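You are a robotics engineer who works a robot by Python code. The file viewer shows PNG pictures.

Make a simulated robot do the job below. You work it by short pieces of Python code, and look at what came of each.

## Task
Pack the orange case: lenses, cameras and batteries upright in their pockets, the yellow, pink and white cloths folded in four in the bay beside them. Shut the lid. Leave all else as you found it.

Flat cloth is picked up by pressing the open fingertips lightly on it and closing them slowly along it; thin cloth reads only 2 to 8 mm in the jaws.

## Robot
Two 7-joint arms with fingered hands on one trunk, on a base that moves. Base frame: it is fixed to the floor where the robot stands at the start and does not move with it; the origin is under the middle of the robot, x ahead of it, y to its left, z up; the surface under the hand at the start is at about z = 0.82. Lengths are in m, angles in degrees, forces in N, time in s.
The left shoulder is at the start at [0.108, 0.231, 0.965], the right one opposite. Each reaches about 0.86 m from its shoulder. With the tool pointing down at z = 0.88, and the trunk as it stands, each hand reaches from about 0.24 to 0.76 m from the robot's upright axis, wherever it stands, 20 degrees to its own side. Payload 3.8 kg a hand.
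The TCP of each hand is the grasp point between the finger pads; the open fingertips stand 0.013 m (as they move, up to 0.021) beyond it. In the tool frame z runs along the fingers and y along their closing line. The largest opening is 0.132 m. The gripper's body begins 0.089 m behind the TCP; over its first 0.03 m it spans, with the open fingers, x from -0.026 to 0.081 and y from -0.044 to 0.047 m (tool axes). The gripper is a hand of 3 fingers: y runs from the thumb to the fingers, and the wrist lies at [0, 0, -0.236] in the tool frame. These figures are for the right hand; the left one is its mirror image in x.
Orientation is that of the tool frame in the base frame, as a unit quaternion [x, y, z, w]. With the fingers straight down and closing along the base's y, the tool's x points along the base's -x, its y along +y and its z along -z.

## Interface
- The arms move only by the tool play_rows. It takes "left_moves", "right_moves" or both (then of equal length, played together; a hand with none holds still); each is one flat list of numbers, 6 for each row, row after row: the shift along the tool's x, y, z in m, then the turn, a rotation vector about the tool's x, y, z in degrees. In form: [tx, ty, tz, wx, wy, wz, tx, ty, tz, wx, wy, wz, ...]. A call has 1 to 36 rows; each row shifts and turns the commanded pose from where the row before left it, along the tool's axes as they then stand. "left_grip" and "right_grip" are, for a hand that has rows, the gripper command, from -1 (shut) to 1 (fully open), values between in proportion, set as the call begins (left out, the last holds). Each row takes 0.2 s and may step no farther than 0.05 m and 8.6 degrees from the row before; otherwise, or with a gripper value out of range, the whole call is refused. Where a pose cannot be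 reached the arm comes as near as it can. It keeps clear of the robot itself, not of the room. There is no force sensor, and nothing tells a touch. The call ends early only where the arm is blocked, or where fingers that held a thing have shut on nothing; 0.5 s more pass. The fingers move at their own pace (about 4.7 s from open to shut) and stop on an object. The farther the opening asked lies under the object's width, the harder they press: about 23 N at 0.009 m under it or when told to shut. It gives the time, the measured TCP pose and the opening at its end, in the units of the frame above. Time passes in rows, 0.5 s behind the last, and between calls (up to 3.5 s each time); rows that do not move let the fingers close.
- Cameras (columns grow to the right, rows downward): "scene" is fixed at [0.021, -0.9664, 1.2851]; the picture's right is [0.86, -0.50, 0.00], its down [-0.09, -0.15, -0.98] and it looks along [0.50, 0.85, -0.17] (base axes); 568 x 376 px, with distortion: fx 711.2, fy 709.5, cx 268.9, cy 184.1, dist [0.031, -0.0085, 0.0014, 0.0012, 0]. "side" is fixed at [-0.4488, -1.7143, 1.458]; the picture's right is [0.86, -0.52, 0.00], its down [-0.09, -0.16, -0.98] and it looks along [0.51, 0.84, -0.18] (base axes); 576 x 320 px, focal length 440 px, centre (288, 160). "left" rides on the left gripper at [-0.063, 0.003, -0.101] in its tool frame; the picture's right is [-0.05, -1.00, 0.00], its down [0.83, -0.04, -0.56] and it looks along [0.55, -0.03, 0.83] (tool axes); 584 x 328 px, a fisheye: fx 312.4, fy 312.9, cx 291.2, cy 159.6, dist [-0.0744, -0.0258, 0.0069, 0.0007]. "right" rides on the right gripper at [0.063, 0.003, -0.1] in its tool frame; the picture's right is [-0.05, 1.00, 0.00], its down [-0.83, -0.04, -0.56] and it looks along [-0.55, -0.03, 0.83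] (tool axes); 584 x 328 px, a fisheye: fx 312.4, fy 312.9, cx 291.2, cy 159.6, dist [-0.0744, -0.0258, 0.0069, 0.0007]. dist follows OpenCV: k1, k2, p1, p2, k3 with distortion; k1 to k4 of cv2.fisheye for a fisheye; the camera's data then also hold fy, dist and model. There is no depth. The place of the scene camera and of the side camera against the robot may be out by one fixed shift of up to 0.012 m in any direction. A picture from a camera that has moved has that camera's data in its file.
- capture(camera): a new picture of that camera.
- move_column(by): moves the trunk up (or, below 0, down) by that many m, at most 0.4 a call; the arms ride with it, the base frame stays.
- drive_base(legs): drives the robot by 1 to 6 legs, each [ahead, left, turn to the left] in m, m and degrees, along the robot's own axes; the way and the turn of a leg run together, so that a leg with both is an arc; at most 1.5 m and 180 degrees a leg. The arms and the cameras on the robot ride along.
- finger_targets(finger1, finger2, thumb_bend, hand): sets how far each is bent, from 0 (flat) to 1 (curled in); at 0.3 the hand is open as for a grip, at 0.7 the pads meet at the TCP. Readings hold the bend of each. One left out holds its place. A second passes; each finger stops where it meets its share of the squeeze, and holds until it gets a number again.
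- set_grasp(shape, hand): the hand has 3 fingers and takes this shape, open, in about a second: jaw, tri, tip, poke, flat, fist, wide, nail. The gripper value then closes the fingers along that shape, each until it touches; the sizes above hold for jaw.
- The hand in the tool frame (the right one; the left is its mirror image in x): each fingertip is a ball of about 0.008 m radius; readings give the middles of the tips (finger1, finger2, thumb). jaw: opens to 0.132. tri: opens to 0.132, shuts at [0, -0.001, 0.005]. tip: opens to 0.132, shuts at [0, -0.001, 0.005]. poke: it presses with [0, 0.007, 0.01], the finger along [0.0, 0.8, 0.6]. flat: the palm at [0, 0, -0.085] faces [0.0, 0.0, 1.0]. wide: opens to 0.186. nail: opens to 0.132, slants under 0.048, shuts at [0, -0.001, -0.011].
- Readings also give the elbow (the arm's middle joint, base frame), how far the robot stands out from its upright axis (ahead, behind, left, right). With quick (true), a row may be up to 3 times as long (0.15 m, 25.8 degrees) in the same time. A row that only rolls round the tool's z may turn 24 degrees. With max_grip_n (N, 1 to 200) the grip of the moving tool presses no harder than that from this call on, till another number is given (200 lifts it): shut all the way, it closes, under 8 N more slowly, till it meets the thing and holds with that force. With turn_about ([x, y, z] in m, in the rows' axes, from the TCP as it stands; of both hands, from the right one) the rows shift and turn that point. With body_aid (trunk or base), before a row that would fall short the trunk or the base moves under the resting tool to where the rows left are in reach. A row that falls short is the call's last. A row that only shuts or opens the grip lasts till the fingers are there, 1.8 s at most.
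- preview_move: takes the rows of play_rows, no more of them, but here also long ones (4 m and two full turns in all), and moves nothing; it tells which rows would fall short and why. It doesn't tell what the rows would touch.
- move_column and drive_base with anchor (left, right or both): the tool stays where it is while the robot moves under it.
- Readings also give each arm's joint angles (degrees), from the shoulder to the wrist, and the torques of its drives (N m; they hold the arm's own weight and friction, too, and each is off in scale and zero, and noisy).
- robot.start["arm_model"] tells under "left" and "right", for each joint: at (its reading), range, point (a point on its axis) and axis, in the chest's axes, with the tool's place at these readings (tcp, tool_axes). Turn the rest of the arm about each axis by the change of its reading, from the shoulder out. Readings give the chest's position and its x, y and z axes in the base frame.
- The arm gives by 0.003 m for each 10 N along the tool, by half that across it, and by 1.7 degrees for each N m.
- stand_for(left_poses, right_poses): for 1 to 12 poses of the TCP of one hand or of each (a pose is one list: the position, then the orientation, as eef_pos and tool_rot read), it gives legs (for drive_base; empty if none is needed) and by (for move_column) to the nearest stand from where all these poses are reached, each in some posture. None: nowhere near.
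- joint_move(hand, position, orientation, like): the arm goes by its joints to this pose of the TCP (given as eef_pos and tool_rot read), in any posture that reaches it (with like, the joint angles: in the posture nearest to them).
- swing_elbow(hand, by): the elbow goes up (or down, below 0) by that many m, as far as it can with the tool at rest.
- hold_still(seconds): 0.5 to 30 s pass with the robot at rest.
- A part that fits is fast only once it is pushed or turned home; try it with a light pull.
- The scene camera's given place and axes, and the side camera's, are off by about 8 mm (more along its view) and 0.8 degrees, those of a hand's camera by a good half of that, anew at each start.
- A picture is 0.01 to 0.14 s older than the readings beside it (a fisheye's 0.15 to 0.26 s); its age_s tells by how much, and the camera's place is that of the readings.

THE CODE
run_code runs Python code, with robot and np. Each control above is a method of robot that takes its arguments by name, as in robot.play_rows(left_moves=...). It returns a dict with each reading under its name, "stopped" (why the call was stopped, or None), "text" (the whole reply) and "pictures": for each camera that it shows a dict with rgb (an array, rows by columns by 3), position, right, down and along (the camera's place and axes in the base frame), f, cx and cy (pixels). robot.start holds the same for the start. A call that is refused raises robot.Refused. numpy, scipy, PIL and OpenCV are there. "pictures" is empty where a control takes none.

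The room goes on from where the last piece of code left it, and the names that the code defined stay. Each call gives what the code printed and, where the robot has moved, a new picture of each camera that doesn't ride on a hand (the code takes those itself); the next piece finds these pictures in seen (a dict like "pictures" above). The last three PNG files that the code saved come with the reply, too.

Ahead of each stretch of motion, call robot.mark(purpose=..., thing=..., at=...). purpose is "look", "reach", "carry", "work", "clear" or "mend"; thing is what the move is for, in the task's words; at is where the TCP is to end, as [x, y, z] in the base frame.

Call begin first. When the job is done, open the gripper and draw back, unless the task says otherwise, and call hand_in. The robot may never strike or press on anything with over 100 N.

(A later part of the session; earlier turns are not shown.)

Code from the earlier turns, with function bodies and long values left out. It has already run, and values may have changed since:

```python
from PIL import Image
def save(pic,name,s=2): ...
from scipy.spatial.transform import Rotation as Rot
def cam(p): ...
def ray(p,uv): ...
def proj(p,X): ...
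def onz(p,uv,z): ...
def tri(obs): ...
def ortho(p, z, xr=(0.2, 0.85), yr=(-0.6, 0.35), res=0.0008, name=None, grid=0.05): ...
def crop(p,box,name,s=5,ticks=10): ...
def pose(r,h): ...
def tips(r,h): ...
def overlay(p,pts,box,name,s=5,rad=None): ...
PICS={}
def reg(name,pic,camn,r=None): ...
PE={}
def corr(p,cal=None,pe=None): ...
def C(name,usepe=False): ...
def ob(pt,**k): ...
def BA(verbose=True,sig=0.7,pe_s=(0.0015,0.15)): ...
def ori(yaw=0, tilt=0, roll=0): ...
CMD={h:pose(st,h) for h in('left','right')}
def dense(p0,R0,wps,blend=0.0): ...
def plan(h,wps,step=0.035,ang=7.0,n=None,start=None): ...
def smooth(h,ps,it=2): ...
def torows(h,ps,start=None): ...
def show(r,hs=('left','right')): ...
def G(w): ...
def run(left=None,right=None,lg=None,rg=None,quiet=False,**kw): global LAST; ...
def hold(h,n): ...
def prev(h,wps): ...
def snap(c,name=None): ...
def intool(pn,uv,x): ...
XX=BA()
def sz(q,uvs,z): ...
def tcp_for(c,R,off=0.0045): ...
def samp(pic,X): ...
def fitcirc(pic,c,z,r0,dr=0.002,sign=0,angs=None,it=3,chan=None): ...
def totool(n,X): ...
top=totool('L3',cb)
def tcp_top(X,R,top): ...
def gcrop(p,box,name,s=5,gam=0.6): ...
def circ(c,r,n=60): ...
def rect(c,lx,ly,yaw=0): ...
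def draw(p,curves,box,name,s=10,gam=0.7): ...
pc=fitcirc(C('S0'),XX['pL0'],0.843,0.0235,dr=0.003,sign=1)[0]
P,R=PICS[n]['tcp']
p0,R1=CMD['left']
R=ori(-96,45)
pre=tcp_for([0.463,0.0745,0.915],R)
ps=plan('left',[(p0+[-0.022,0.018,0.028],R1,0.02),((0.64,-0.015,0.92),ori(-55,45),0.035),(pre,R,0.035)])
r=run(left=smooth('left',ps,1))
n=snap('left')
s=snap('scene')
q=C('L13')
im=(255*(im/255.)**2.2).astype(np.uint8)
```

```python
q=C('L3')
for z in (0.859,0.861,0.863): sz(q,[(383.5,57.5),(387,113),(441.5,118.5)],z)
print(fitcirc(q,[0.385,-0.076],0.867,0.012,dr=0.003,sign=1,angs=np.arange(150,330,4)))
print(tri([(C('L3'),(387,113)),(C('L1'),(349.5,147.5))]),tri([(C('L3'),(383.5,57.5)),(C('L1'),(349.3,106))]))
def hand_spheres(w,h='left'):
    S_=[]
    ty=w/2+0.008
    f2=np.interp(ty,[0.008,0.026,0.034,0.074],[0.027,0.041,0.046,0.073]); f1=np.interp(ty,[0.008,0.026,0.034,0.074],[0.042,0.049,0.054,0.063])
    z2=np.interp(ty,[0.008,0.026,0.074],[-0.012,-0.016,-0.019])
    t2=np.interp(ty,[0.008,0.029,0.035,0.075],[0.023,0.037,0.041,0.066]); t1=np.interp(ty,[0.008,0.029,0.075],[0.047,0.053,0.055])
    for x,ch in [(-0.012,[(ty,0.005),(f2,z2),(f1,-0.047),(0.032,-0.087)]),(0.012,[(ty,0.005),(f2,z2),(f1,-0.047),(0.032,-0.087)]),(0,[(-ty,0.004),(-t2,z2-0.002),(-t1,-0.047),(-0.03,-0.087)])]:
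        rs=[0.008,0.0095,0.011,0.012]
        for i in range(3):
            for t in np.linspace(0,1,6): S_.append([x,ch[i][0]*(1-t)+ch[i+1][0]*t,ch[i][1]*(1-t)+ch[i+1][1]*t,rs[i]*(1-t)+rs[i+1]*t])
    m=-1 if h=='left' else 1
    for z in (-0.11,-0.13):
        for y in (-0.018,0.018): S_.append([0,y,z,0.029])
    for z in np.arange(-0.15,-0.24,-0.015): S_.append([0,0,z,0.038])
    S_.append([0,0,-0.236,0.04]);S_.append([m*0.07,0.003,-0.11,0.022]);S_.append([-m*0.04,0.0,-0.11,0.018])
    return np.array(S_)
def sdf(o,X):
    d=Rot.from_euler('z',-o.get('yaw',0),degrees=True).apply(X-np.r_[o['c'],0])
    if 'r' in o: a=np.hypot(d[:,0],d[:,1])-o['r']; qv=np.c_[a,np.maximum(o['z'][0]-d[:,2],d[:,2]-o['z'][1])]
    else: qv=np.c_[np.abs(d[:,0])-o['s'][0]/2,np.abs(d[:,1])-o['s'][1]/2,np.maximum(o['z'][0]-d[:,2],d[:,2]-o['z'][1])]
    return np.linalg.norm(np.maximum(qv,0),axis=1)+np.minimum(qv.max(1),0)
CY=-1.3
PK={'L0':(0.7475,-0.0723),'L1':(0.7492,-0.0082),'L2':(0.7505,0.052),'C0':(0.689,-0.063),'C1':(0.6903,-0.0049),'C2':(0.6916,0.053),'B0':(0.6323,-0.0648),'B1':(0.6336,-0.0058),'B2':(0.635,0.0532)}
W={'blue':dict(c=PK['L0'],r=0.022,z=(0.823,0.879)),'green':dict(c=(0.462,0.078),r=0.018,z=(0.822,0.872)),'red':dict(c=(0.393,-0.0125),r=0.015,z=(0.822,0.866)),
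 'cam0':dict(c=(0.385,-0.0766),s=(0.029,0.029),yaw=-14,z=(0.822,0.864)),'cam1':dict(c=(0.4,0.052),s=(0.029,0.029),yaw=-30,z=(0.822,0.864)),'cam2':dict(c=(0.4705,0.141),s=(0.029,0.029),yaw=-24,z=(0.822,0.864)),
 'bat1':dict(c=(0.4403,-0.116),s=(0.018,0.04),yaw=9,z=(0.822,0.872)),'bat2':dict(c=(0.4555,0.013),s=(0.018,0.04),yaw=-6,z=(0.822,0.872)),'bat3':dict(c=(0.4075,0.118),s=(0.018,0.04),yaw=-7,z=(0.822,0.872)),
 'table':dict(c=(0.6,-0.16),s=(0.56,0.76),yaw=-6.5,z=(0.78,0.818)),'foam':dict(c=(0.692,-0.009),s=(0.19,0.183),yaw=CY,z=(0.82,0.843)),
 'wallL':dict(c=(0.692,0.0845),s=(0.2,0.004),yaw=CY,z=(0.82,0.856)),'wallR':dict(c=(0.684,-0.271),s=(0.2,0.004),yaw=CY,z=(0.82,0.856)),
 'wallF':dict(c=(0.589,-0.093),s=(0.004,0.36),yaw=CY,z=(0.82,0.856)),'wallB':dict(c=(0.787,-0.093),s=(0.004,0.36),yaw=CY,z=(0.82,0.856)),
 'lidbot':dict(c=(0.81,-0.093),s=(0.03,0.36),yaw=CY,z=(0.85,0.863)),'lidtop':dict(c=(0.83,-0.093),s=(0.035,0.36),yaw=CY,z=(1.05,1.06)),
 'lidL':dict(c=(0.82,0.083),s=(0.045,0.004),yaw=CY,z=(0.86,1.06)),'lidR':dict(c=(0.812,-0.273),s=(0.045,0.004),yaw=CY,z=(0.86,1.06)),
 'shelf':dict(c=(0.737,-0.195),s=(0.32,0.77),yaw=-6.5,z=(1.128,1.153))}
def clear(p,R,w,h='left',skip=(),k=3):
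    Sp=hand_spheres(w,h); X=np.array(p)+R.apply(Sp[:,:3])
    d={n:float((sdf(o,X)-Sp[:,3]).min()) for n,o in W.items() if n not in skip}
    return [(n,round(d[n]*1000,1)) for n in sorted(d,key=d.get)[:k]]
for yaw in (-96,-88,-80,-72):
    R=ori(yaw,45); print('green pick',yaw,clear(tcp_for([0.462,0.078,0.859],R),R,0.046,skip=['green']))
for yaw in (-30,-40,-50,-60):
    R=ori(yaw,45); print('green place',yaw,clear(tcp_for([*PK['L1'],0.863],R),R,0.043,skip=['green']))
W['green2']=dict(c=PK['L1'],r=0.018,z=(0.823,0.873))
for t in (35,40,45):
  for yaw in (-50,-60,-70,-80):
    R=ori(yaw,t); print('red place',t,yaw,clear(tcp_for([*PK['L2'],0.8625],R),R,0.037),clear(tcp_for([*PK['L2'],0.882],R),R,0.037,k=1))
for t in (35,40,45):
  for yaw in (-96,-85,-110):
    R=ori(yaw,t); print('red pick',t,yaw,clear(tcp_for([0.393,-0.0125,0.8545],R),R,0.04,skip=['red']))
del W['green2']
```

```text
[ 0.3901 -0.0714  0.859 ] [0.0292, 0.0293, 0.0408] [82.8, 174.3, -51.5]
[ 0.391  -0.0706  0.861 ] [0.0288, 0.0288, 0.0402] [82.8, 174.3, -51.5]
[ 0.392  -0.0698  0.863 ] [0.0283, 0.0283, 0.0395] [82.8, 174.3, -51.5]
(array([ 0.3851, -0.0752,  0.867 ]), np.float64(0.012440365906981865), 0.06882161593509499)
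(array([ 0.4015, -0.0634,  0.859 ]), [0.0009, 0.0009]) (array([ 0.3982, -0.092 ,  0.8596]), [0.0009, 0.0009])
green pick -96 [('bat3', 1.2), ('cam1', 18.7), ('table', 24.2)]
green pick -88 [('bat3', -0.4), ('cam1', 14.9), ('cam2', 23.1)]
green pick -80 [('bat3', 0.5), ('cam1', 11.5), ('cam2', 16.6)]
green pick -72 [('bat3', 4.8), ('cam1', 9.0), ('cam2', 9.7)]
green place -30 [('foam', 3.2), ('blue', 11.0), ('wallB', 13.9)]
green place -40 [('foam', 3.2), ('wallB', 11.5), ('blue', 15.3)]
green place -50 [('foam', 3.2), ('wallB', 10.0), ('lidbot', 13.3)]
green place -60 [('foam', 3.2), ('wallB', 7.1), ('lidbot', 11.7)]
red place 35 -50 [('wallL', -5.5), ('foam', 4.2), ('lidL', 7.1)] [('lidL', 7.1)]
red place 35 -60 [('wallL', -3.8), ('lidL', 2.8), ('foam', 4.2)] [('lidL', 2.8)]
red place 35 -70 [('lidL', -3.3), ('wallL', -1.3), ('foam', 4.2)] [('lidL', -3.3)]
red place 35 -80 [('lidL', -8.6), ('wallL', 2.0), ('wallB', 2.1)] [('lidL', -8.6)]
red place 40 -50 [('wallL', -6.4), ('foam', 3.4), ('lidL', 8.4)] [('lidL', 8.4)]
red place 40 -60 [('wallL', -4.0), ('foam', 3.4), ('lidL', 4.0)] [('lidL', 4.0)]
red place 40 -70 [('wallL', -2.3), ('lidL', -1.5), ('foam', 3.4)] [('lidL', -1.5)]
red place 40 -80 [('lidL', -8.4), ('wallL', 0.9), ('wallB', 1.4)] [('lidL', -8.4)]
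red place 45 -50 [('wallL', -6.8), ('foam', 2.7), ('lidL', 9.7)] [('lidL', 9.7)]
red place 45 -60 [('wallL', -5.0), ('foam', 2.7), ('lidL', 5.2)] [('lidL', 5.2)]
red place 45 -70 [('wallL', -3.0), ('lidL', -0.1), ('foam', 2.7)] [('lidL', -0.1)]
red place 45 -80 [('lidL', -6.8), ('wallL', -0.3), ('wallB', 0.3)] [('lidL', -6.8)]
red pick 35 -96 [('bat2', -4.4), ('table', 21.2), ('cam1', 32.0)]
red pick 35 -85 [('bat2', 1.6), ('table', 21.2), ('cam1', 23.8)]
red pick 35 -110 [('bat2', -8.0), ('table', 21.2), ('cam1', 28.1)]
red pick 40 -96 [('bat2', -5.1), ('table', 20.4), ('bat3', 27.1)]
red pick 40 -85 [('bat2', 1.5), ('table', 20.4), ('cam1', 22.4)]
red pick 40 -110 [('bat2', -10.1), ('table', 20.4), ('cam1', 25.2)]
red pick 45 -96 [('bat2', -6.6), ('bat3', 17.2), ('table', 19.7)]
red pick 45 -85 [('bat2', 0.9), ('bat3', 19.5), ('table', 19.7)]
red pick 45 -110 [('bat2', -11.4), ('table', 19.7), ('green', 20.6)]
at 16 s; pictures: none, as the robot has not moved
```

```python
for t in (35,40,45):
  print('green pick',t,[(yaw,clear(tcp_for([0.462,0.078,0.859],ori(yaw,t)),ori(yaw,t),0.046,skip=['green'],k=1)[0]) for yaw in (-120,-110,-100,-90,-70,-60,-50,-30)])
W['green2']=dict(c=PK['L1'],r=0.018,z=(0.823,0.873))
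for z in (0.8625,0.868):
 for t in (40,45):
  for roll in (0,180):
    print('red place',z,t,roll,[(yaw,clear(tcp_for([*PK['L2'],z],ori(yaw,t,roll)),ori(yaw,t,roll),0.036,k=1,skip=['foam'])[0]) for yaw in (-70,-60,-45,-30,0,20,35,50,65)])
del W['green2']
for t in (40,45):
  print('red pick',t,[(yaw,clear(tcp_for([0.393,-0.0125,0.8545],ori(yaw,t)),ori(yaw,t),0.04,skip=['red','green'],k=1)[0]) for yaw in (-85,-75,-65,-55,-45,-30)])
r=prev('left',[(tcp_for([*PK['L2'],0.865],ori(y,45)),ori(y,45)) for y in (0,20,35,50,65)])
```

```text
green pick 35 [(-120, ('bat3', 11.0)), (-110, ('bat3', 7.1)), (-100, ('bat3', 4.1)), (-90, ('bat3', 2.9)), (-70, ('cam1', 8.0)), (-60, ('cam2', 3.1)), (-50, ('cam2', -4.6)), (-30, ('cam2', -5.6))]
green pick 40 [(-120, ('bat3', 11.3)), (-110, ('bat3', 6.7)), (-100, ('bat3', 3.3)), (-90, ('bat3', 1.4)), (-70, ('cam1', 8.2)), (-60, ('cam2', 2.0)), (-50, ('cam2', -5.5)), (-30, ('cam2', -6.3))]
green pick 45 [(-120, ('bat3', 11.3)), (-110, ('bat3', 6.2)), (-100, ('bat3', 2.4)), (-90, ('bat3', -0.1)), (-70, ('bat3', 6.0)), (-60, ('cam2', -0.1)), (-50, ('cam2', -7.3)), (-30, ('cam2', -8.3))]
red place 0.8625 40 0 [(-70, ('wallL', -2.2)), (-60, ('wallL', -3.8)), (-45, ('wallL', -6.7)), (-30, ('wallL', -6.7)), (0, ('wallL', -6.6)), (20, ('wallL', -2.0)), (35, ('green2', 0.3)), (50, ('green2', 5.7)), (65, ('wallB', 7.7))]
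red place 0.8625 40 180 [(-70, ('lidL', 4.2)), (-60, ('wallL', 7.5)), (-45, ('wallL', 4.1)), (-30, ('wallL', 1.3)), (0, ('wallL', -0.4)), (20, ('green2', -12.0)), (35, ('green2', -12.0)), (50, ('green2', -5.9)), (65, ('green2', 5.4))]
red place 0.8625 45 0 [(-70, ('wallL', -2.9)), (-60, ('wallL', -5.0)), (-45, ('wallL', -7.5)), (-30, ('wallL', -7.7)), (0, ('wallL', -7.5)), (20, ('wallL', -2.9)), (35, ('green2', -1.5)), (50, ('green2', 3.3)), (65, ('wallB', 7.7))]
red place 0.8625 45 180 [(-70, ('lidL', 6.1)), (-60, ('wallL', 6.8)), (-45, ('wallL', 3.7)), (-30, ('wallL', 1.2)), (0, ('wallL', -0.4)), (20, ('green2', -12.3)), (35, ('green2', -12.8)), (50, ('green2', -7.6)), (65, ('green2', 3.3))]
red place 0.868 40 0 [(-70, ('lidL', -1.3)), (-60, ('wallL', -0.0)), (-45, ('wallL', -2.2)), (-30, ('wallL', -3.6)), (0, ('wallL', -2.8)), (20, ('wallL', 1.0)), (35, ('green2', 4.5)), (50, ('green2', 9.5)), (65, ('wallB', 10.8))]
red place 0.868 40 180 [(-70, ('lidL', 4.2)), (-60, ('wallL', 11.5)), (-45, ('wallL', 8.0)), (-30, ('wallL', 5.9)), (0, ('green2', 1.4)), (20, ('green2', -8.9)), (35, ('green2', -8.1)), (50, ('green2', -2.1)), (65, ('green2', 8.1))]
red place 0.868 45 0 [(-70, ('lidL', 0.2)), (-60, ('wallL', -0.6)), (-45, ('wallL', -2.3)), (-30, ('wallL', -4.0)), (0, ('wallL', -3.4)), (20, ('wallL', 0.4)), (35, ('green2', 2.9)), (50, ('green2', 7.6)), (65, ('wallB', 10.8))]
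red place 0.868 45 180 [(-70, ('lidL', 6.1)), (-60, ('wallL', 11.1)), (-45, ('wallL', 8.0)), (-30, ('wallL', 5.8)), (0, ('green2', 1.5)), (20, ('green2', -9.0)), (35, ('green2', -8.5)), (50, ('green2', -4.0)), (65, ('green2', 5.9))]
red pick 40 [(-85, ('bat2', 1.5)), (-75, ('bat2', 4.4)), (-65, ('cam1', 5.1)), (-55, ('cam1', -2.7)), (-45, ('cam1', -8.6)), (-30, ('cam1', -6.9))]
red pick 45 [(-85, ('bat2', 0.9)), (-75, ('bat2', 4.9)), (-65, ('cam1', 2.8)), (-55, ('cam1', -4.4)), (-45, ('cam1', -9.2)), (-30, ('cam1', -8.4))]
left hand would fall short: row 5 (row 5: the arm is stretched; short by 0.002 m and 14.0 degrees; no clear posture reaches the last pose from here; it does with the base 0.1 m ahead and 0.0 to the left; it does with the tool turned by [-9.0, -19.0, -21.0] degrees about the base axes; with body_aid the robot looks for a place from which the rows are in reach)
left fingertips at the last pose, as now bent (base frame): [[0.724, 0.075, 0.873], [0.717, 0.059, 0.856], [0.782, 0.037, 0.865]]
at 16 s; pictures: scene, side
```

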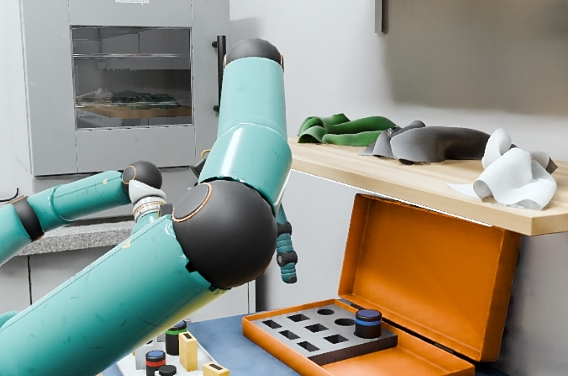

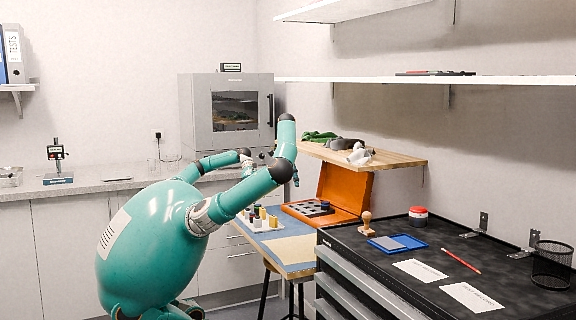

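```python
def pathclear(ps,w,h='left',skip=()):
    best={}
    for p,R in ps:
        for n,d in clear(p,R,w,h,skip,k=4): best[n]=min(best.get(n,1e9),d)
    return sorted(best.items(),key=lambda x:x[1])[:4]
R=ori(-71,43); g=tcp_for([0.462,0.0775,0.859],R)
ps=plan('left',[(g+[0,0,0.026],R,0.02),(g,R,0.013)])
print(pathclear(ps,0.047,skip=['green']))
robot.mark(purpose='reach',thing='green lens',at=list(g))
r=run(left=ps,lg=G(0.047))
r=run(left=hold('left',1),lg=-1,max_grip_n=12)
n=snap('left');q=C(n)
cb,rad,e=fitcirc(q,[0.462,0.0775],0.871,0.0177,sign=1,dr=0.003); print(cb,rad,e)
top=totool(n,cb); print(top,r['left_fingertips'])
save(PICS[n],'a.png',2)
```

```text
[('bat3', 6.9), ('cam1', 7.8), ('cam2', 10.0), ('table', 24.5)]
left pos [0.4607 0.0805 0.8619] err mm [-0.3  0.1 -0.4] deg 0.1 w 0.0467 bend [0.56, 0.56, 0.56] elb [0.286, 0.503, 0.9979] q [109.3, 88.9, -54.4, 131.5, -74.5, 52.6, -90.0]
t 17.8 stopped None chest [0.0649, -0.0, 0.9488] base [0.0011, -0.0005, -0.0]
left pos [0.4605 0.0807 0.8624] err mm [-0.5  0.3  0.1] deg 0.2 w 0.029 bend [0.6, 0.62, 0.61] elb [0.286, 0.503, 0.9979] q [109.3, 88.9, -54.3, 131.5, -74.4, 52.7, -90.1]
t 19.2 stopped None chest [0.0648, -0.0, 0.9488] base [0.0011, -0.0005, -0.0]
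pic L15
[0.4621 0.0762 0.871 ] 0.017762361355206355 0.06968386603839992
[-0.0094  0.     -0.003 ] [[-0.0112, 0.0241, 0.0055], [0.0121, 0.021, 0.0053], [-0.0001, -0.0236, 0.0038]]
at 19 s; pictures: scene, side, a.png
```

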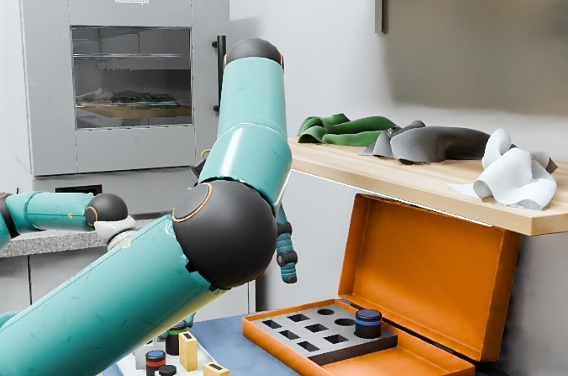

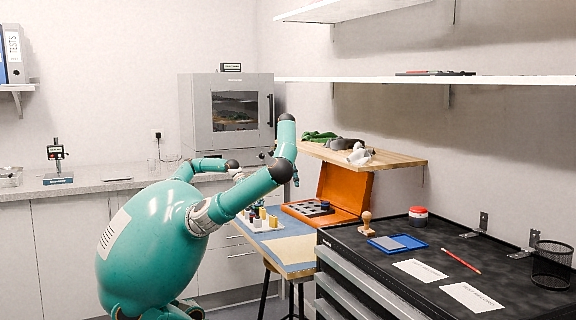

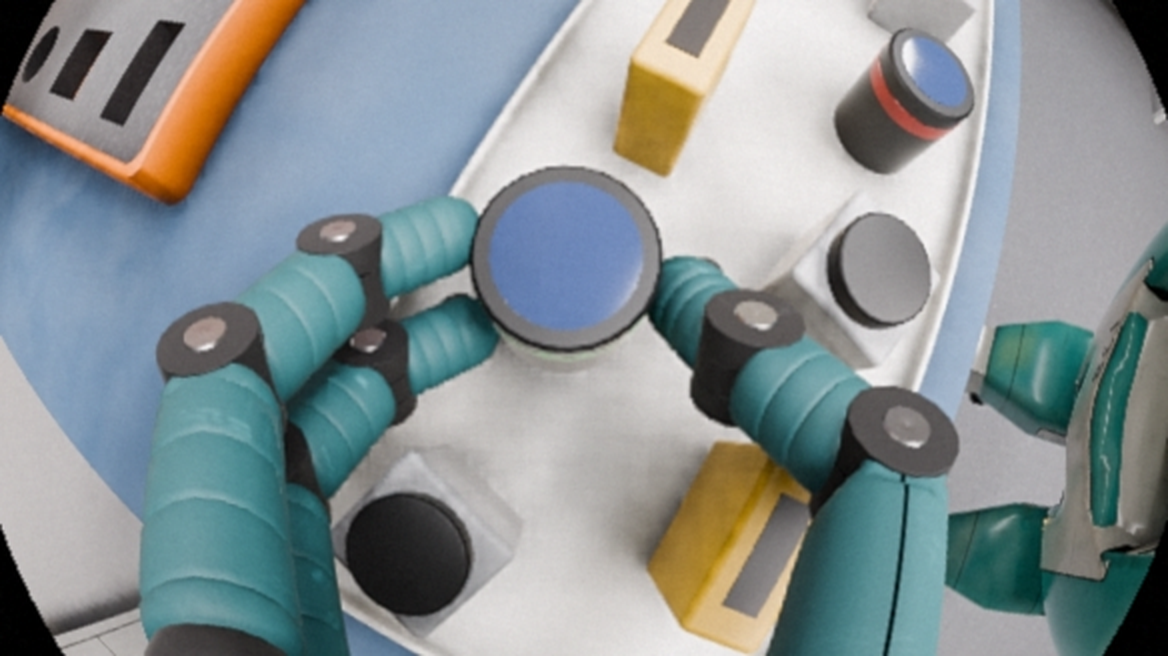

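```python
del W['green']
R1=ori(-40,43); g,R=CMD['left']
hov=tcp_top([0.7452,-0.0053,0.871+0.026],R1,top)
robot.mark(purpose='carry',thing='green lens',at=list(hov-[0,0,0.022]))
ps=smooth('left',plan('left',[(g+[0.006,0,0.033],R,0.017),(g+[0.04,-0.008,0.048],ori(-68,43),0.02),((0.63,0.03,g[2]+0.047),ori(-50,43),0.03),(hov+[-0.025,0.008,0.007],ori(-42,43),0.03),(hov,R1,0.013)]),1)
print(pathclear(ps,0.03))
r=run(left=ps)
n=snap('left');s=snap('scene');rr=snap('right');PE[rr]=PE['R0']
q=C(n);P,R=PICS[n]['tcp']
print('mid',fitcirc(q,[0.7452,-0.0053],0.843,0.019,angs=np.arange(90,195,3),sign=1))
print('top',P+R.apply(top),fitcirc(q,P+R.apply(top),(P+R.apply(top))[2],0.0177,sign=1))
pc=fitcirc(C('S0'),XX['pL1'],0.843,0.019,dr=0.003,sign=1)[0]
pr=fitcirc(C('R0',True),XX['pL1'],0.843,0.019,dr=0.003,sign=1)[0]
a=draw(C(s),[circ(pc,0.019),circ(pc+[0,0,0.006],0.0177),circ(pc+[0,0,0.056],0.0177)],(320,275,370,335),None,12)
b=draw(C(rr,True),[circ(pr,0.019),circ(pr+[0,0,0.006],0.0177),circ(pr+[0,0,0.056],0.0177)],(405,215,465,275),None,12)
Image.fromarray(np.hstack([a,b])).save('a.png')
draw(q,[circ([0.7452,-0.0053,0.843],0.019)],(130,60,430,328),'b.png',4,0.6)
```

```text
[('cam2', 15.9), ('bat3', 19.4), ('cam1', 21.2), ('shelf', 22.2)]
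left pos [ 0.742 -0.002  0.888] err mm [ 0.5  0.3 -0.4] deg 0.2 w 0.0285 bend [0.61, 0.63, 0.61] elb [0.423, 0.318, 0.9958] q [126.8, 48.6, -67.1, 72.9, -96.8, 60.6, -74.9]
t 22.9 stopped None chest [0.0656, -0.0, 0.9473] base [0.0011, -0.0005, -0.0]
pic L16
pic S17
pic R18
mid (array([ 0.7463, -0.0053,  0.843 ]), np.float64(0.018645257879787307), 0.09393991266915871)
top [ 0.7457 -0.005   0.8966] (array([ 0.7463, -0.005 ,  0.8966]), np.float64(0.018100490682848254), 0.1247341953735469)
at 23 s; pictures: scene, side, a.png, b.png
```

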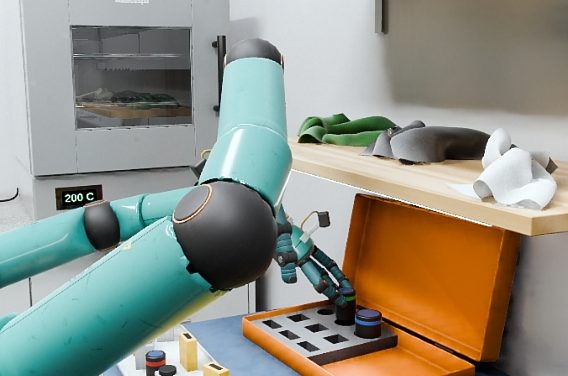

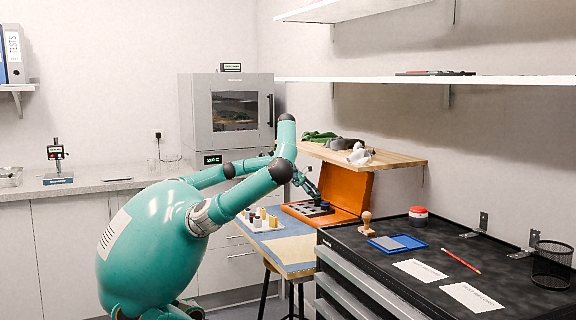

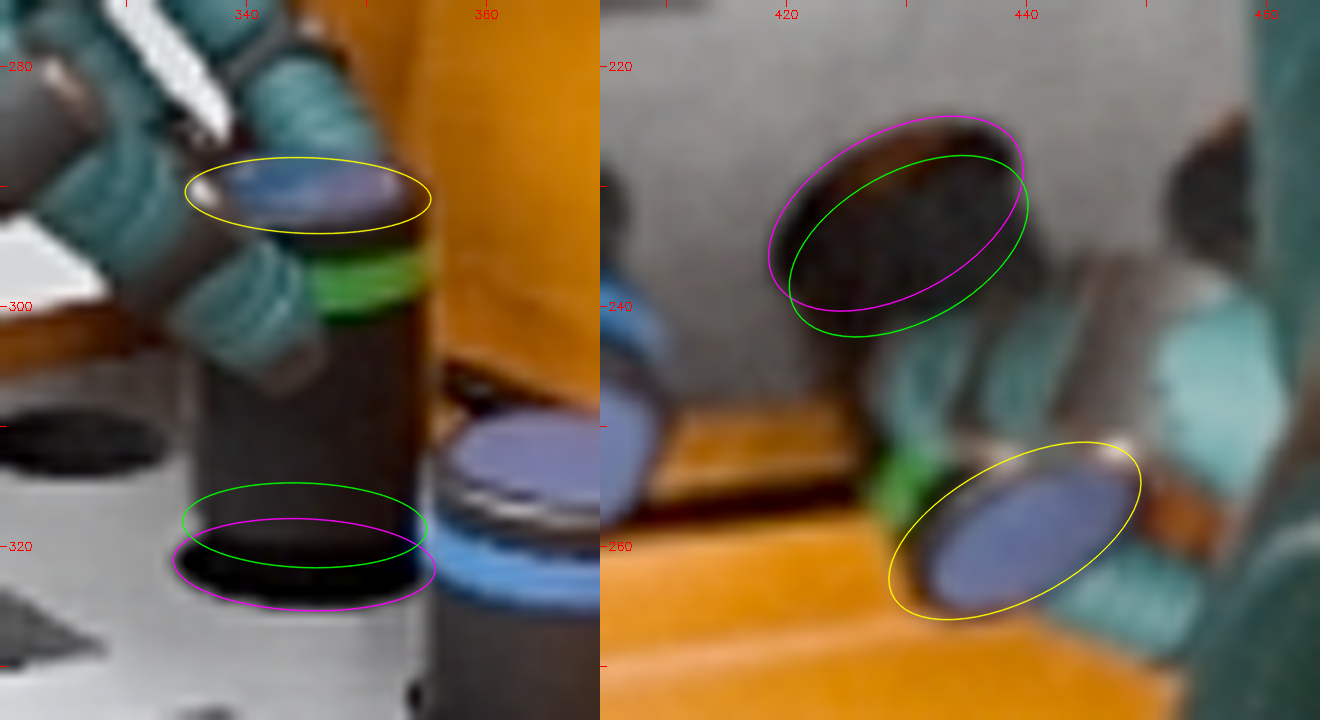

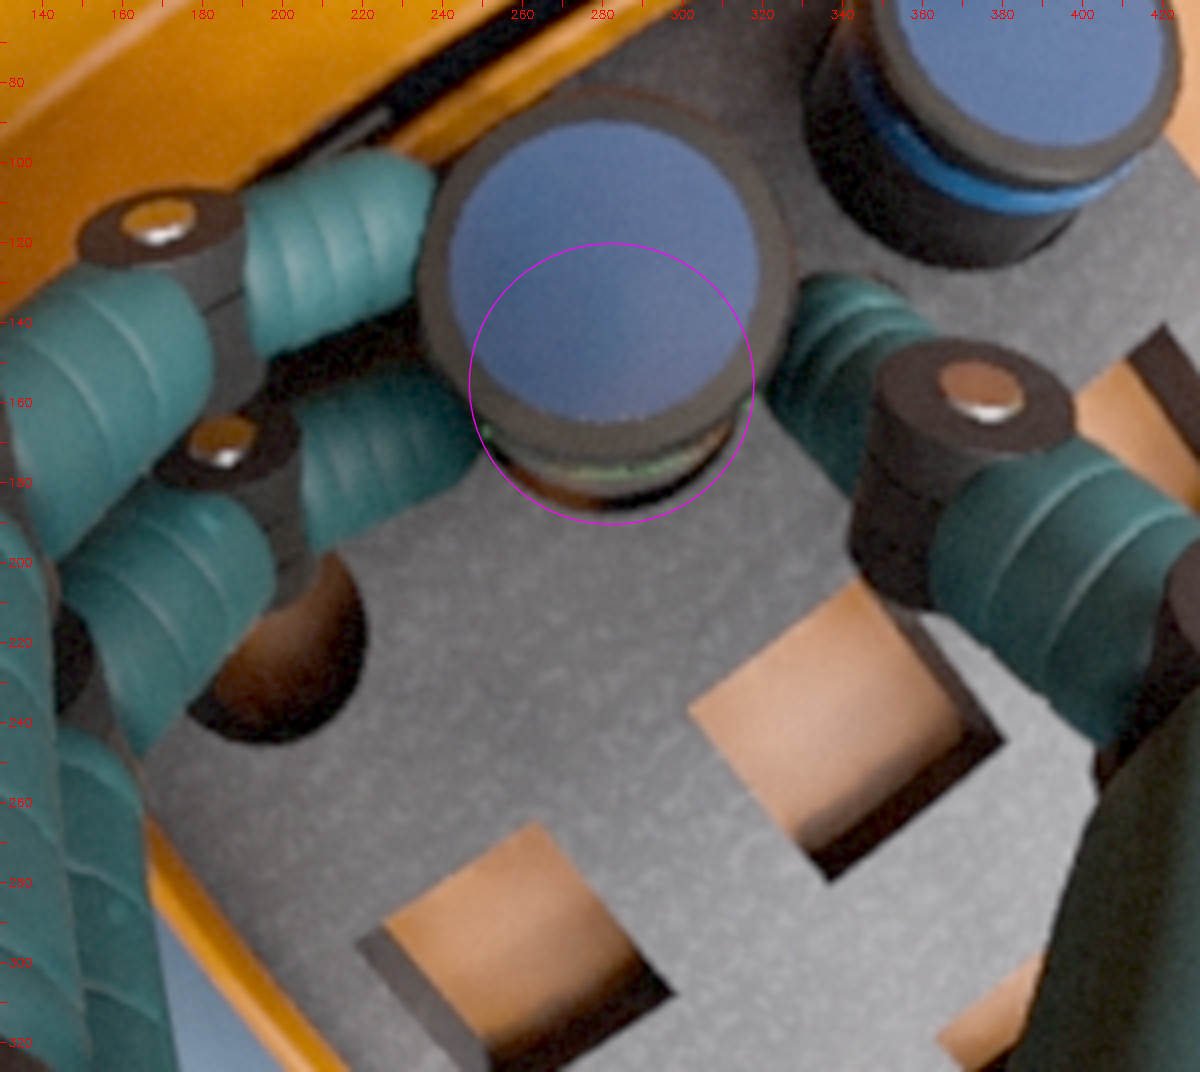

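```python
p0,R1=CMD['left']
r=run(left=plan('left',[(p0+[0,0,-0.011],R1,0.0055),(p0+[0,0,-0.025],R1,0.005)]))
n=snap('left');s=snap('scene')
q=C(n);P,R=PICS[n]['tcp']
print('top',P+R.apply(top),fitcirc(q,P+R.apply(top),(P+R.apply(top))[2],0.0177,sign=1))
draw(C(s),[circ(pc,0.019),circ(pc+[0,0,0.031],0.0177)],(310,280,390,345),'a.png',10)
```

```text
left pos [ 0.742  -0.0015  0.863 ] err mm [ 0.5  0.8 -0.4] deg 0.2 w 0.0285 bend [0.61, 0.63, 0.61] elb [0.422, 0.3221, 0.987] q [124.9, 49.0, -69.0, 74.5, -97.8, 57.6, -73.7]
t 24.2 stopped None chest [0.0655, -0.0001, 0.9482] base [0.0011, -0.0005, -0.0]
pic L19
pic S20
top [ 0.7457 -0.0045  0.8716] (array([ 0.7465, -0.0044,  0.8716]), np.float64(0.01803670114268805), 0.10183414035416609)
at 24 s; pictures: scene, side, a.png
```

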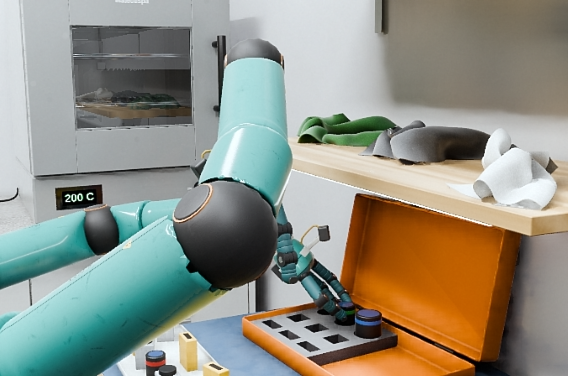

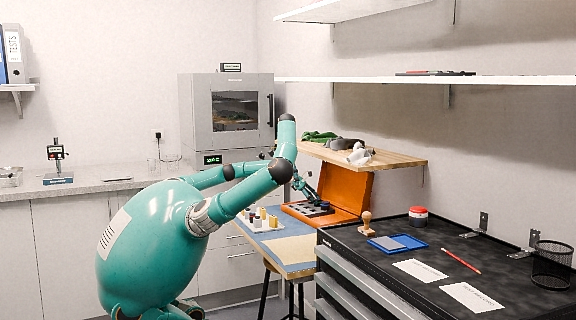

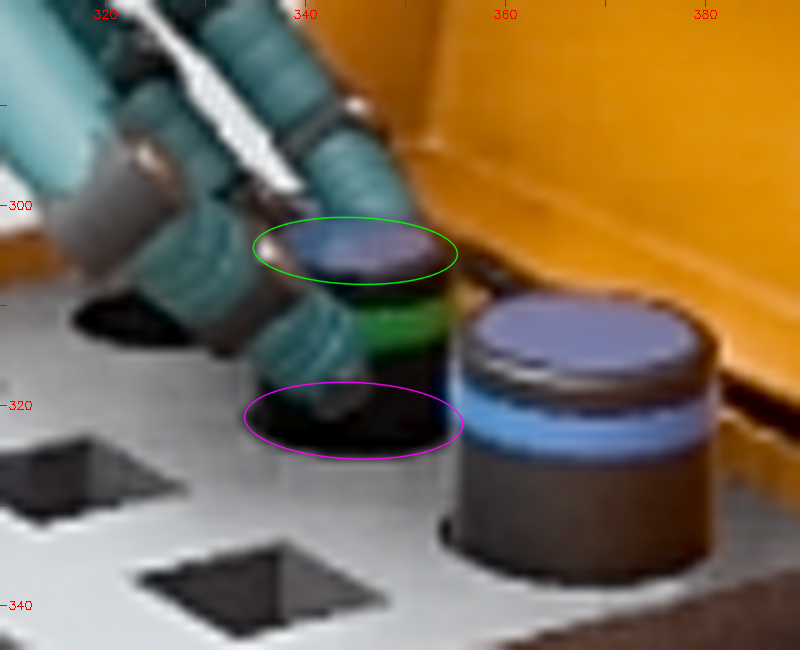

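```python
W['green']=dict(c=PK['L1'],r=0.018,z=(0.823,0.873))
print('red pick',[(yaw,clear(tcp_for([0.393,-0.0125,0.8545],ori(yaw,42)),ori(yaw,42),0.038,skip=['red'],k=1)[0]) for yaw in (-78,-74,-70,-20,-10,0,10,20,30)])
for y in (40,45,50,55):
    R=ori(y,42); print(y,clear(tcp_for([*PK['L2'],0.864],R),R,0.034),clear(tcp_for([*PK['L2'],0.882],R),R,0.034,k=2))
r=prev('left',[((0.6,0,0.92),ori(-30,42))]+[(tcp_for([0.393,-0.0125,0.9],ori(y,42)),ori(y,42)) for y in (0,)]+[(tcp_for([0.393,-0.0125,0.8545],ori(y,42)),ori(y,42)) for y in (0,10,20)])
r=prev('left',[(tcp_for([*PK['L2'],0.88],ori(y,42)),ori(y,42)) for y in (0,20,35,45,50,55)])
```

```text
red pick [(-78, ('bat2', 4.2)), (-74, ('bat2', 5.4)), (-70, ('bat2', 6.8)), (-20, ('cam1', -2.5)), (-10, ('cam1', 3.8)), (0, ('cam0', 4.0)), (10, ('cam0', 3.4)), (20, ('cam0', 3.6)), (30, ('cam0', 4.5))]
40 [('green', 2.3), ('foam', 4.6), ('wallL', 7.5)] [('wallL', 15.8), ('green', 16.0)]
45 [('green', 4.0), ('foam', 4.6), ('wallL', 8.5)] [('wallL', 17.2), ('green', 17.4)]
50 [('foam', 4.6), ('green', 5.8), ('wallL', 8.9)] [('wallL', 18.8), ('green', 19.1)]
55 [('foam', 4.6), ('green', 8.2), ('wallL', 9.4)] [('wallL', 20.5), ('green', 20.8)]
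every row is in reach
left fingertips at the last pose, as now bent (base frame): [[0.394, 0.013, 0.862], [0.378, 0.004, 0.846], [0.401, -0.035, 0.855]]
left hand would fall short: row 6 (row 6: the arm is stretched; short by 0.001 m and 5.0 degrees; no clear posture reaches the last pose from here; it does with the base 0.1 m ahead and 0.0 to the left; it does with the tool turned by [-6.0, -9.0, -10.0] degrees about the base axes; with body_aid the robot looks for a place from which the rows are in reach)
left fingertips at the last pose, as now bent (base frame): [[0.737, 0.073, 0.888], [0.729, 0.057, 0.871], [0.77, 0.038, 0.88]]
at 24 s; pictures: scene, side
```

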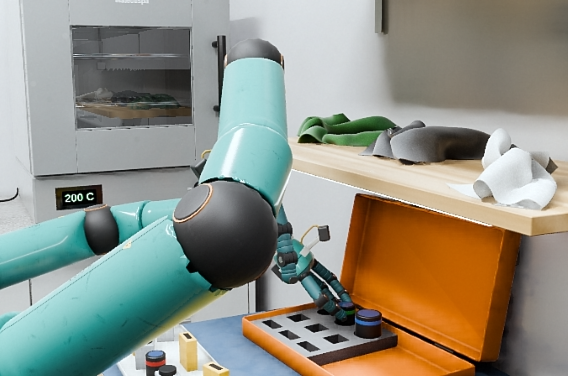

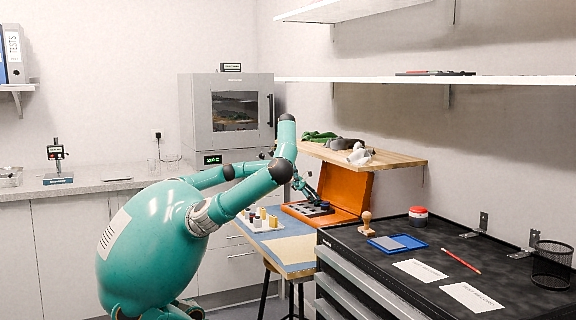

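```python
p0,R1=CMD['left']
robot.mark(purpose='clear',thing='green lens',at=list(p0+[-0.022,0.018,0.028]))
r=run(left=hold('left',2),lg=G(0.042),quiet=True); print(r['left_grip_width'])
R=ori(-70,42); pre=tcp_for([0.393,-0.0125,0.9],R)
robot.mark(purpose='reach',thing='red lens',at=list(pre-[0,0,0.0455]))
ps=smooth('left',plan('left',[(p0+[-0.022,0.018,0.03],R1,0.02),((0.62,0.01,0.915),ori(-50,43),0.04),((0.43,-0.008,0.915),ori(-68,42),0.04),(pre,R,0.02)]),1)
print(pathclear(ps,0.042,skip=['green']))
r=run(left=ps)
n=snap('left');s=snap('scene')
save(PICS[n],'a.png',2)
q=C(n)
print(fitcirc(q,[0.393,-0.0125],0.865,0.0148,sign=1,dr=0.004))
crop(PICS[s],(300,280,400,345),'b.png',8)
```

```text
0.0413
[('foam', 10.6), ('bat2', 19.2), ('red', 21.8), ('wallB', 25.5)]
left pos [ 0.3922 -0.0091  0.9035] err mm [0.2 0.6 0.2] deg 0.3 w 0.0415 bend [0.57, 0.57, 0.57] elb [0.356, 0.4329, 1.029] q [127.5, 72.6, -57.0, 138.5, -84.5, 60.9, -57.3]
t 28.6 stopped None chest [0.0654, -0.0002, 0.9472] base [0.0011, -0.0005, -0.0]
pic L21
pic S22
(array([ 0.3912, -0.0133,  0.865 ]), np.float64(0.01485817278779038), 0.08751712576294901)
at 29 s; pictures: scene, side, a.png, b.png
```

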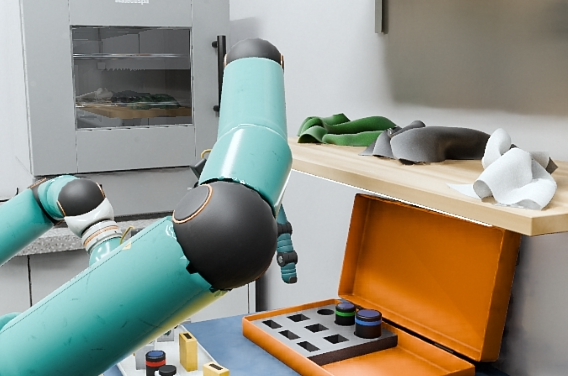

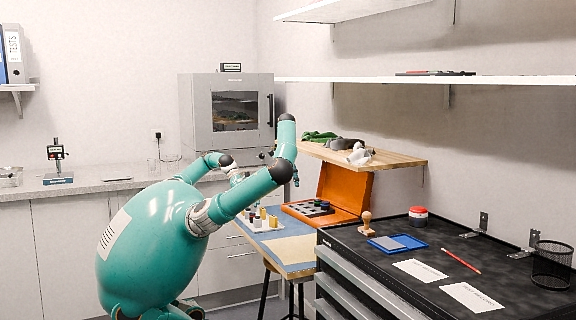

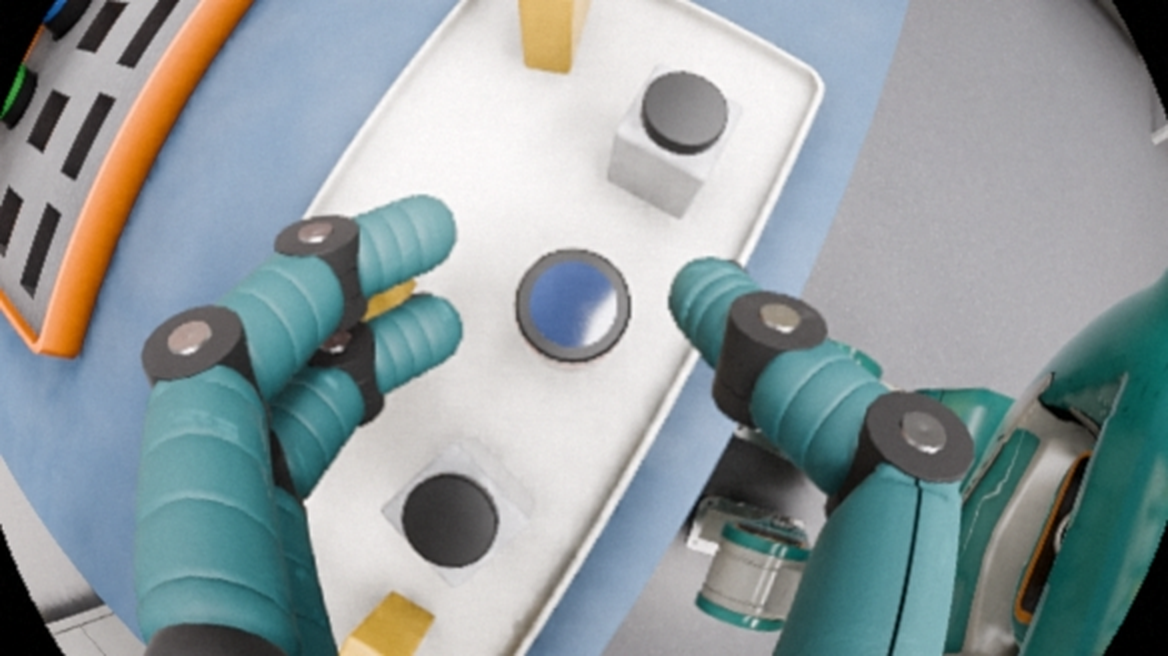

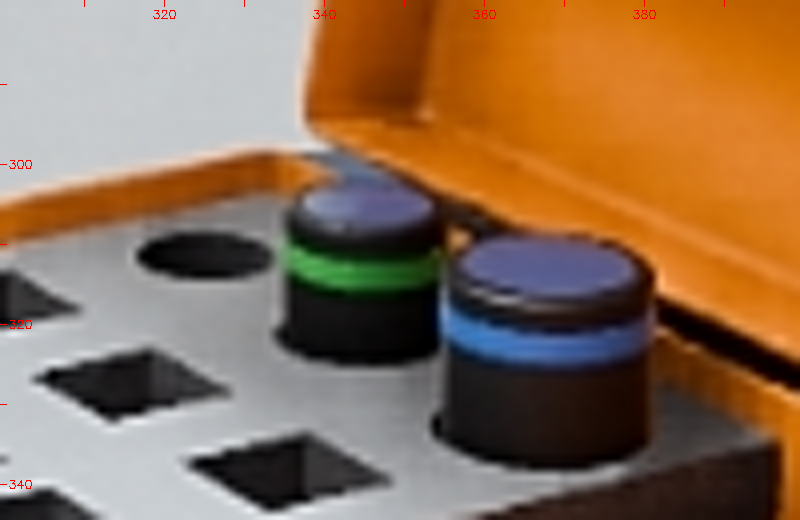

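```python
R=ori(-70,42); g=tcp_for([0.3912,-0.0135,0.8535],R,0.004)
ps=plan('left',[(g+[0,0,0.024],R,0.024),(g,R,0.012)])
print(pathclear(ps,0.039,skip=['red']))
r=run(left=ps,lg=G(0.038))
r=run(left=hold('left',1),lg=-1,max_grip_n=10)
n=snap('left');q=C(n)
cb,rad,e=fitcirc(q,[0.3912,-0.0135],0.865,0.0148,sign=1,dr=0.003); print(cb,rad,e)
top=totool(n,cb); print(top,r['left_fingertips'])
save(PICS[n],'a.png',2)
```

```text
[('cam1', 6.9), ('bat2', 7.6), ('table', 18.7), ('cam0', 29.2)]
left pos [ 0.39   -0.0104  0.8563] err mm [-0.3  0.6 -0.2] deg 0.3 w 0.0372 bend [0.58, 0.58, 0.59] elb [0.3619, 0.4341, 1.003] q [121.4, 71.6, -60.2, 142.3, -94.4, 58.4, -54.2]
t 29.5 stopped None chest [0.0654, -0.0001, 0.9472] base [0.0011, -0.0005, -0.0]
left pos [ 0.3899 -0.0103  0.8567] err mm [-0.4  0.7  0.2] deg 0.4 w 0.0225 bend [0.63, 0.63, 0.63] elb [0.3619, 0.4341, 1.003] q [121.5, 71.6, -60.1, 142.3, -94.3, 58.5, -54.2]
t 31.0 stopped None chest [0.0653, -0.0001, 0.9472] base [0.0011, -0.0005, -0.0]
pic L23
[ 0.3916 -0.0122  0.865 ] 0.014979630595128291 0.04017027990517018
[-0.0073  0.001  -0.0046] [[-0.0119, 0.0196, 0.0061], [0.0115, 0.0184, 0.0048], [-0.0005, -0.0194, 0.0034]]
at 31 s; pictures: scene, side, a.png
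```

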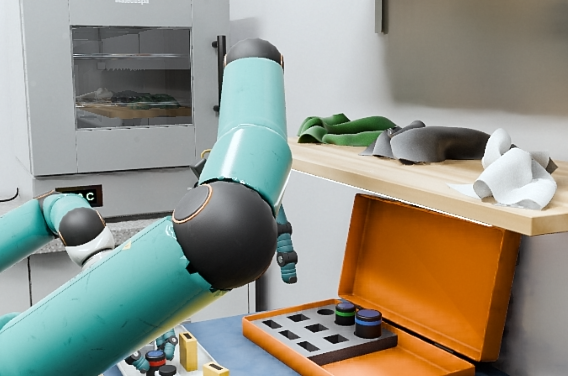

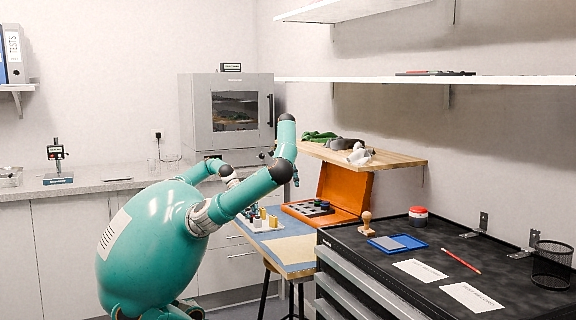

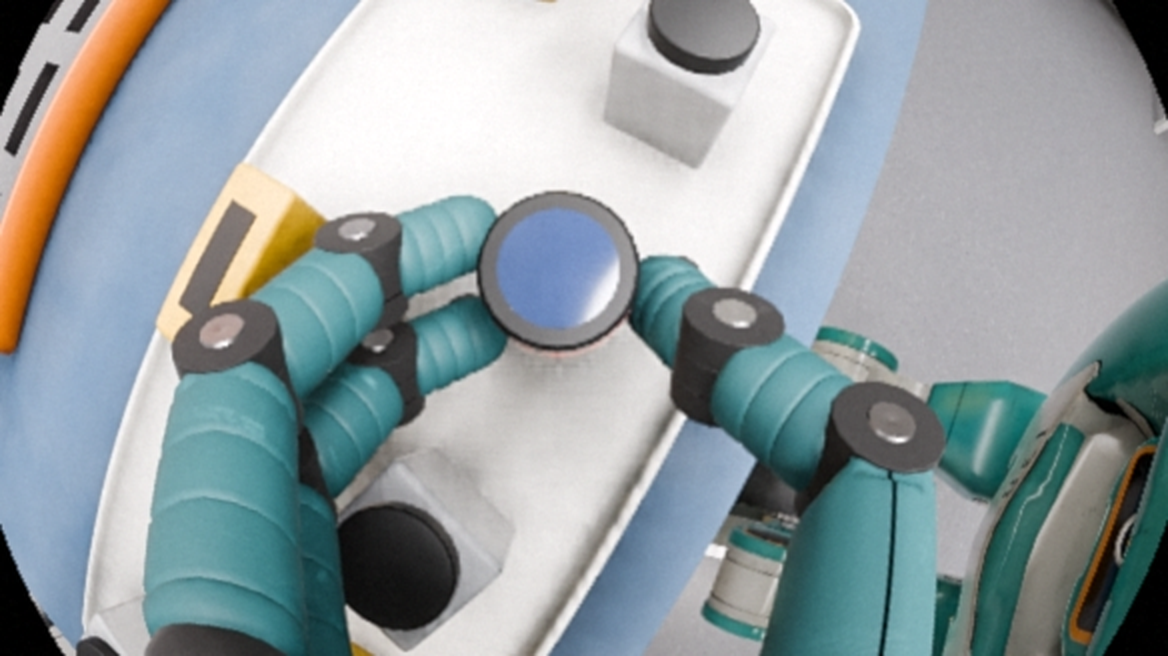

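```python
del W['red']
R1=ori(45,42); g,R=CMD['left']
hov=tcp_top([0.7465,0.055,0.865+0.029],R1,top)
robot.mark(purpose='carry',thing='red lens',at=list(hov-[0,0,0.022]))
ps=smooth('left',plan('left',[(g+[0,0,0.04],R,0.02),(g+[0.015,0,0.066],ori(-63,42),0.026),((0.52,0.02,g[2]+0.066),ori(-15,42),0.03),((0.64,0.045,g[2]+0.052),ori(20,42),0.03),(hov+[-0.025,-0.002,0.008],ori(41,42),0.03),(hov,R1,0.013)]),1)
print(len(ps),pathclear(ps,0.023))
pv=robot.preview_move(left_moves=torows('left',ps)); print(pv['text'])
if 'every row' in pv['text']:
    r=run(left=ps)
    n=snap('left');s=snap('scene');rr=snap('right');PE[rr]=PE['R0']
    q=C(n);P,R=PICS[n]['tcp']
    print('top',P+R.apply(top),fitcirc(q,P+R.apply(top),(P+R.apply(top))[2],0.015,sign=1))
    pc=fitcirc(C('S0'),XX['pL2'],0.843,0.0165,dr=0.003,sign=1)[0]
    pr=fitcirc(C('R0',True),XX['pL2'],0.843,0.0165,dr=0.003,sign=1)[0]
    a=draw(C(s),[circ(pc,0.0163),circ(pc+[0,0,0.008],0.015),circ(pc+[0,0,0.052],0.015)],(300,265,350,325),None,12)
    b=draw(C(rr,True),[circ(pr,0.0163),circ(pr+[0,0,0.008],0.015),circ(pr+[0,0,0.052],0.015)],(430,210,490,270),None,12)
    Image.fromarray(np.hstack([a,b])).save('a.png')
    draw(q,[circ([0.7465,0.055,0.843],0.0163)],(130,60,430,328),'b.png',4,0.6)
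```

```text
22 [('cam1', 14.1), ('wallL', 18.3), ('shelf', 18.4), ('green', 19.5)]
every row is in reach
left fingertips at the last pose, as now bent (base frame): [[0.741, 0.077, 0.889], [0.729, 0.063, 0.874], [0.762, 0.041, 0.883]]
left pos [0.746  0.0536 0.8852] err mm [ 0.4  0.9 -0.5] deg 0.2 w 0.0227 bend [0.63, 0.64, 0.63] elb [0.4161, 0.143, 1.026] q [139.9, 19.5, -84.7, 37.3, -117.6, 96.0, -1.0]
t 35.9 stopped None chest [0.0652, -0.0, 0.9487] base [0.0011, -0.0005, -0.0]
pic L24
pic S25
pic R26
top [0.7469 0.056  0.8935] (array([0.7487, 0.0564, 0.8935]), np.float64(0.015166858064272561), 0.06728946407587641)
at 36 s; pictures: scene, side, a.png, b.png
```

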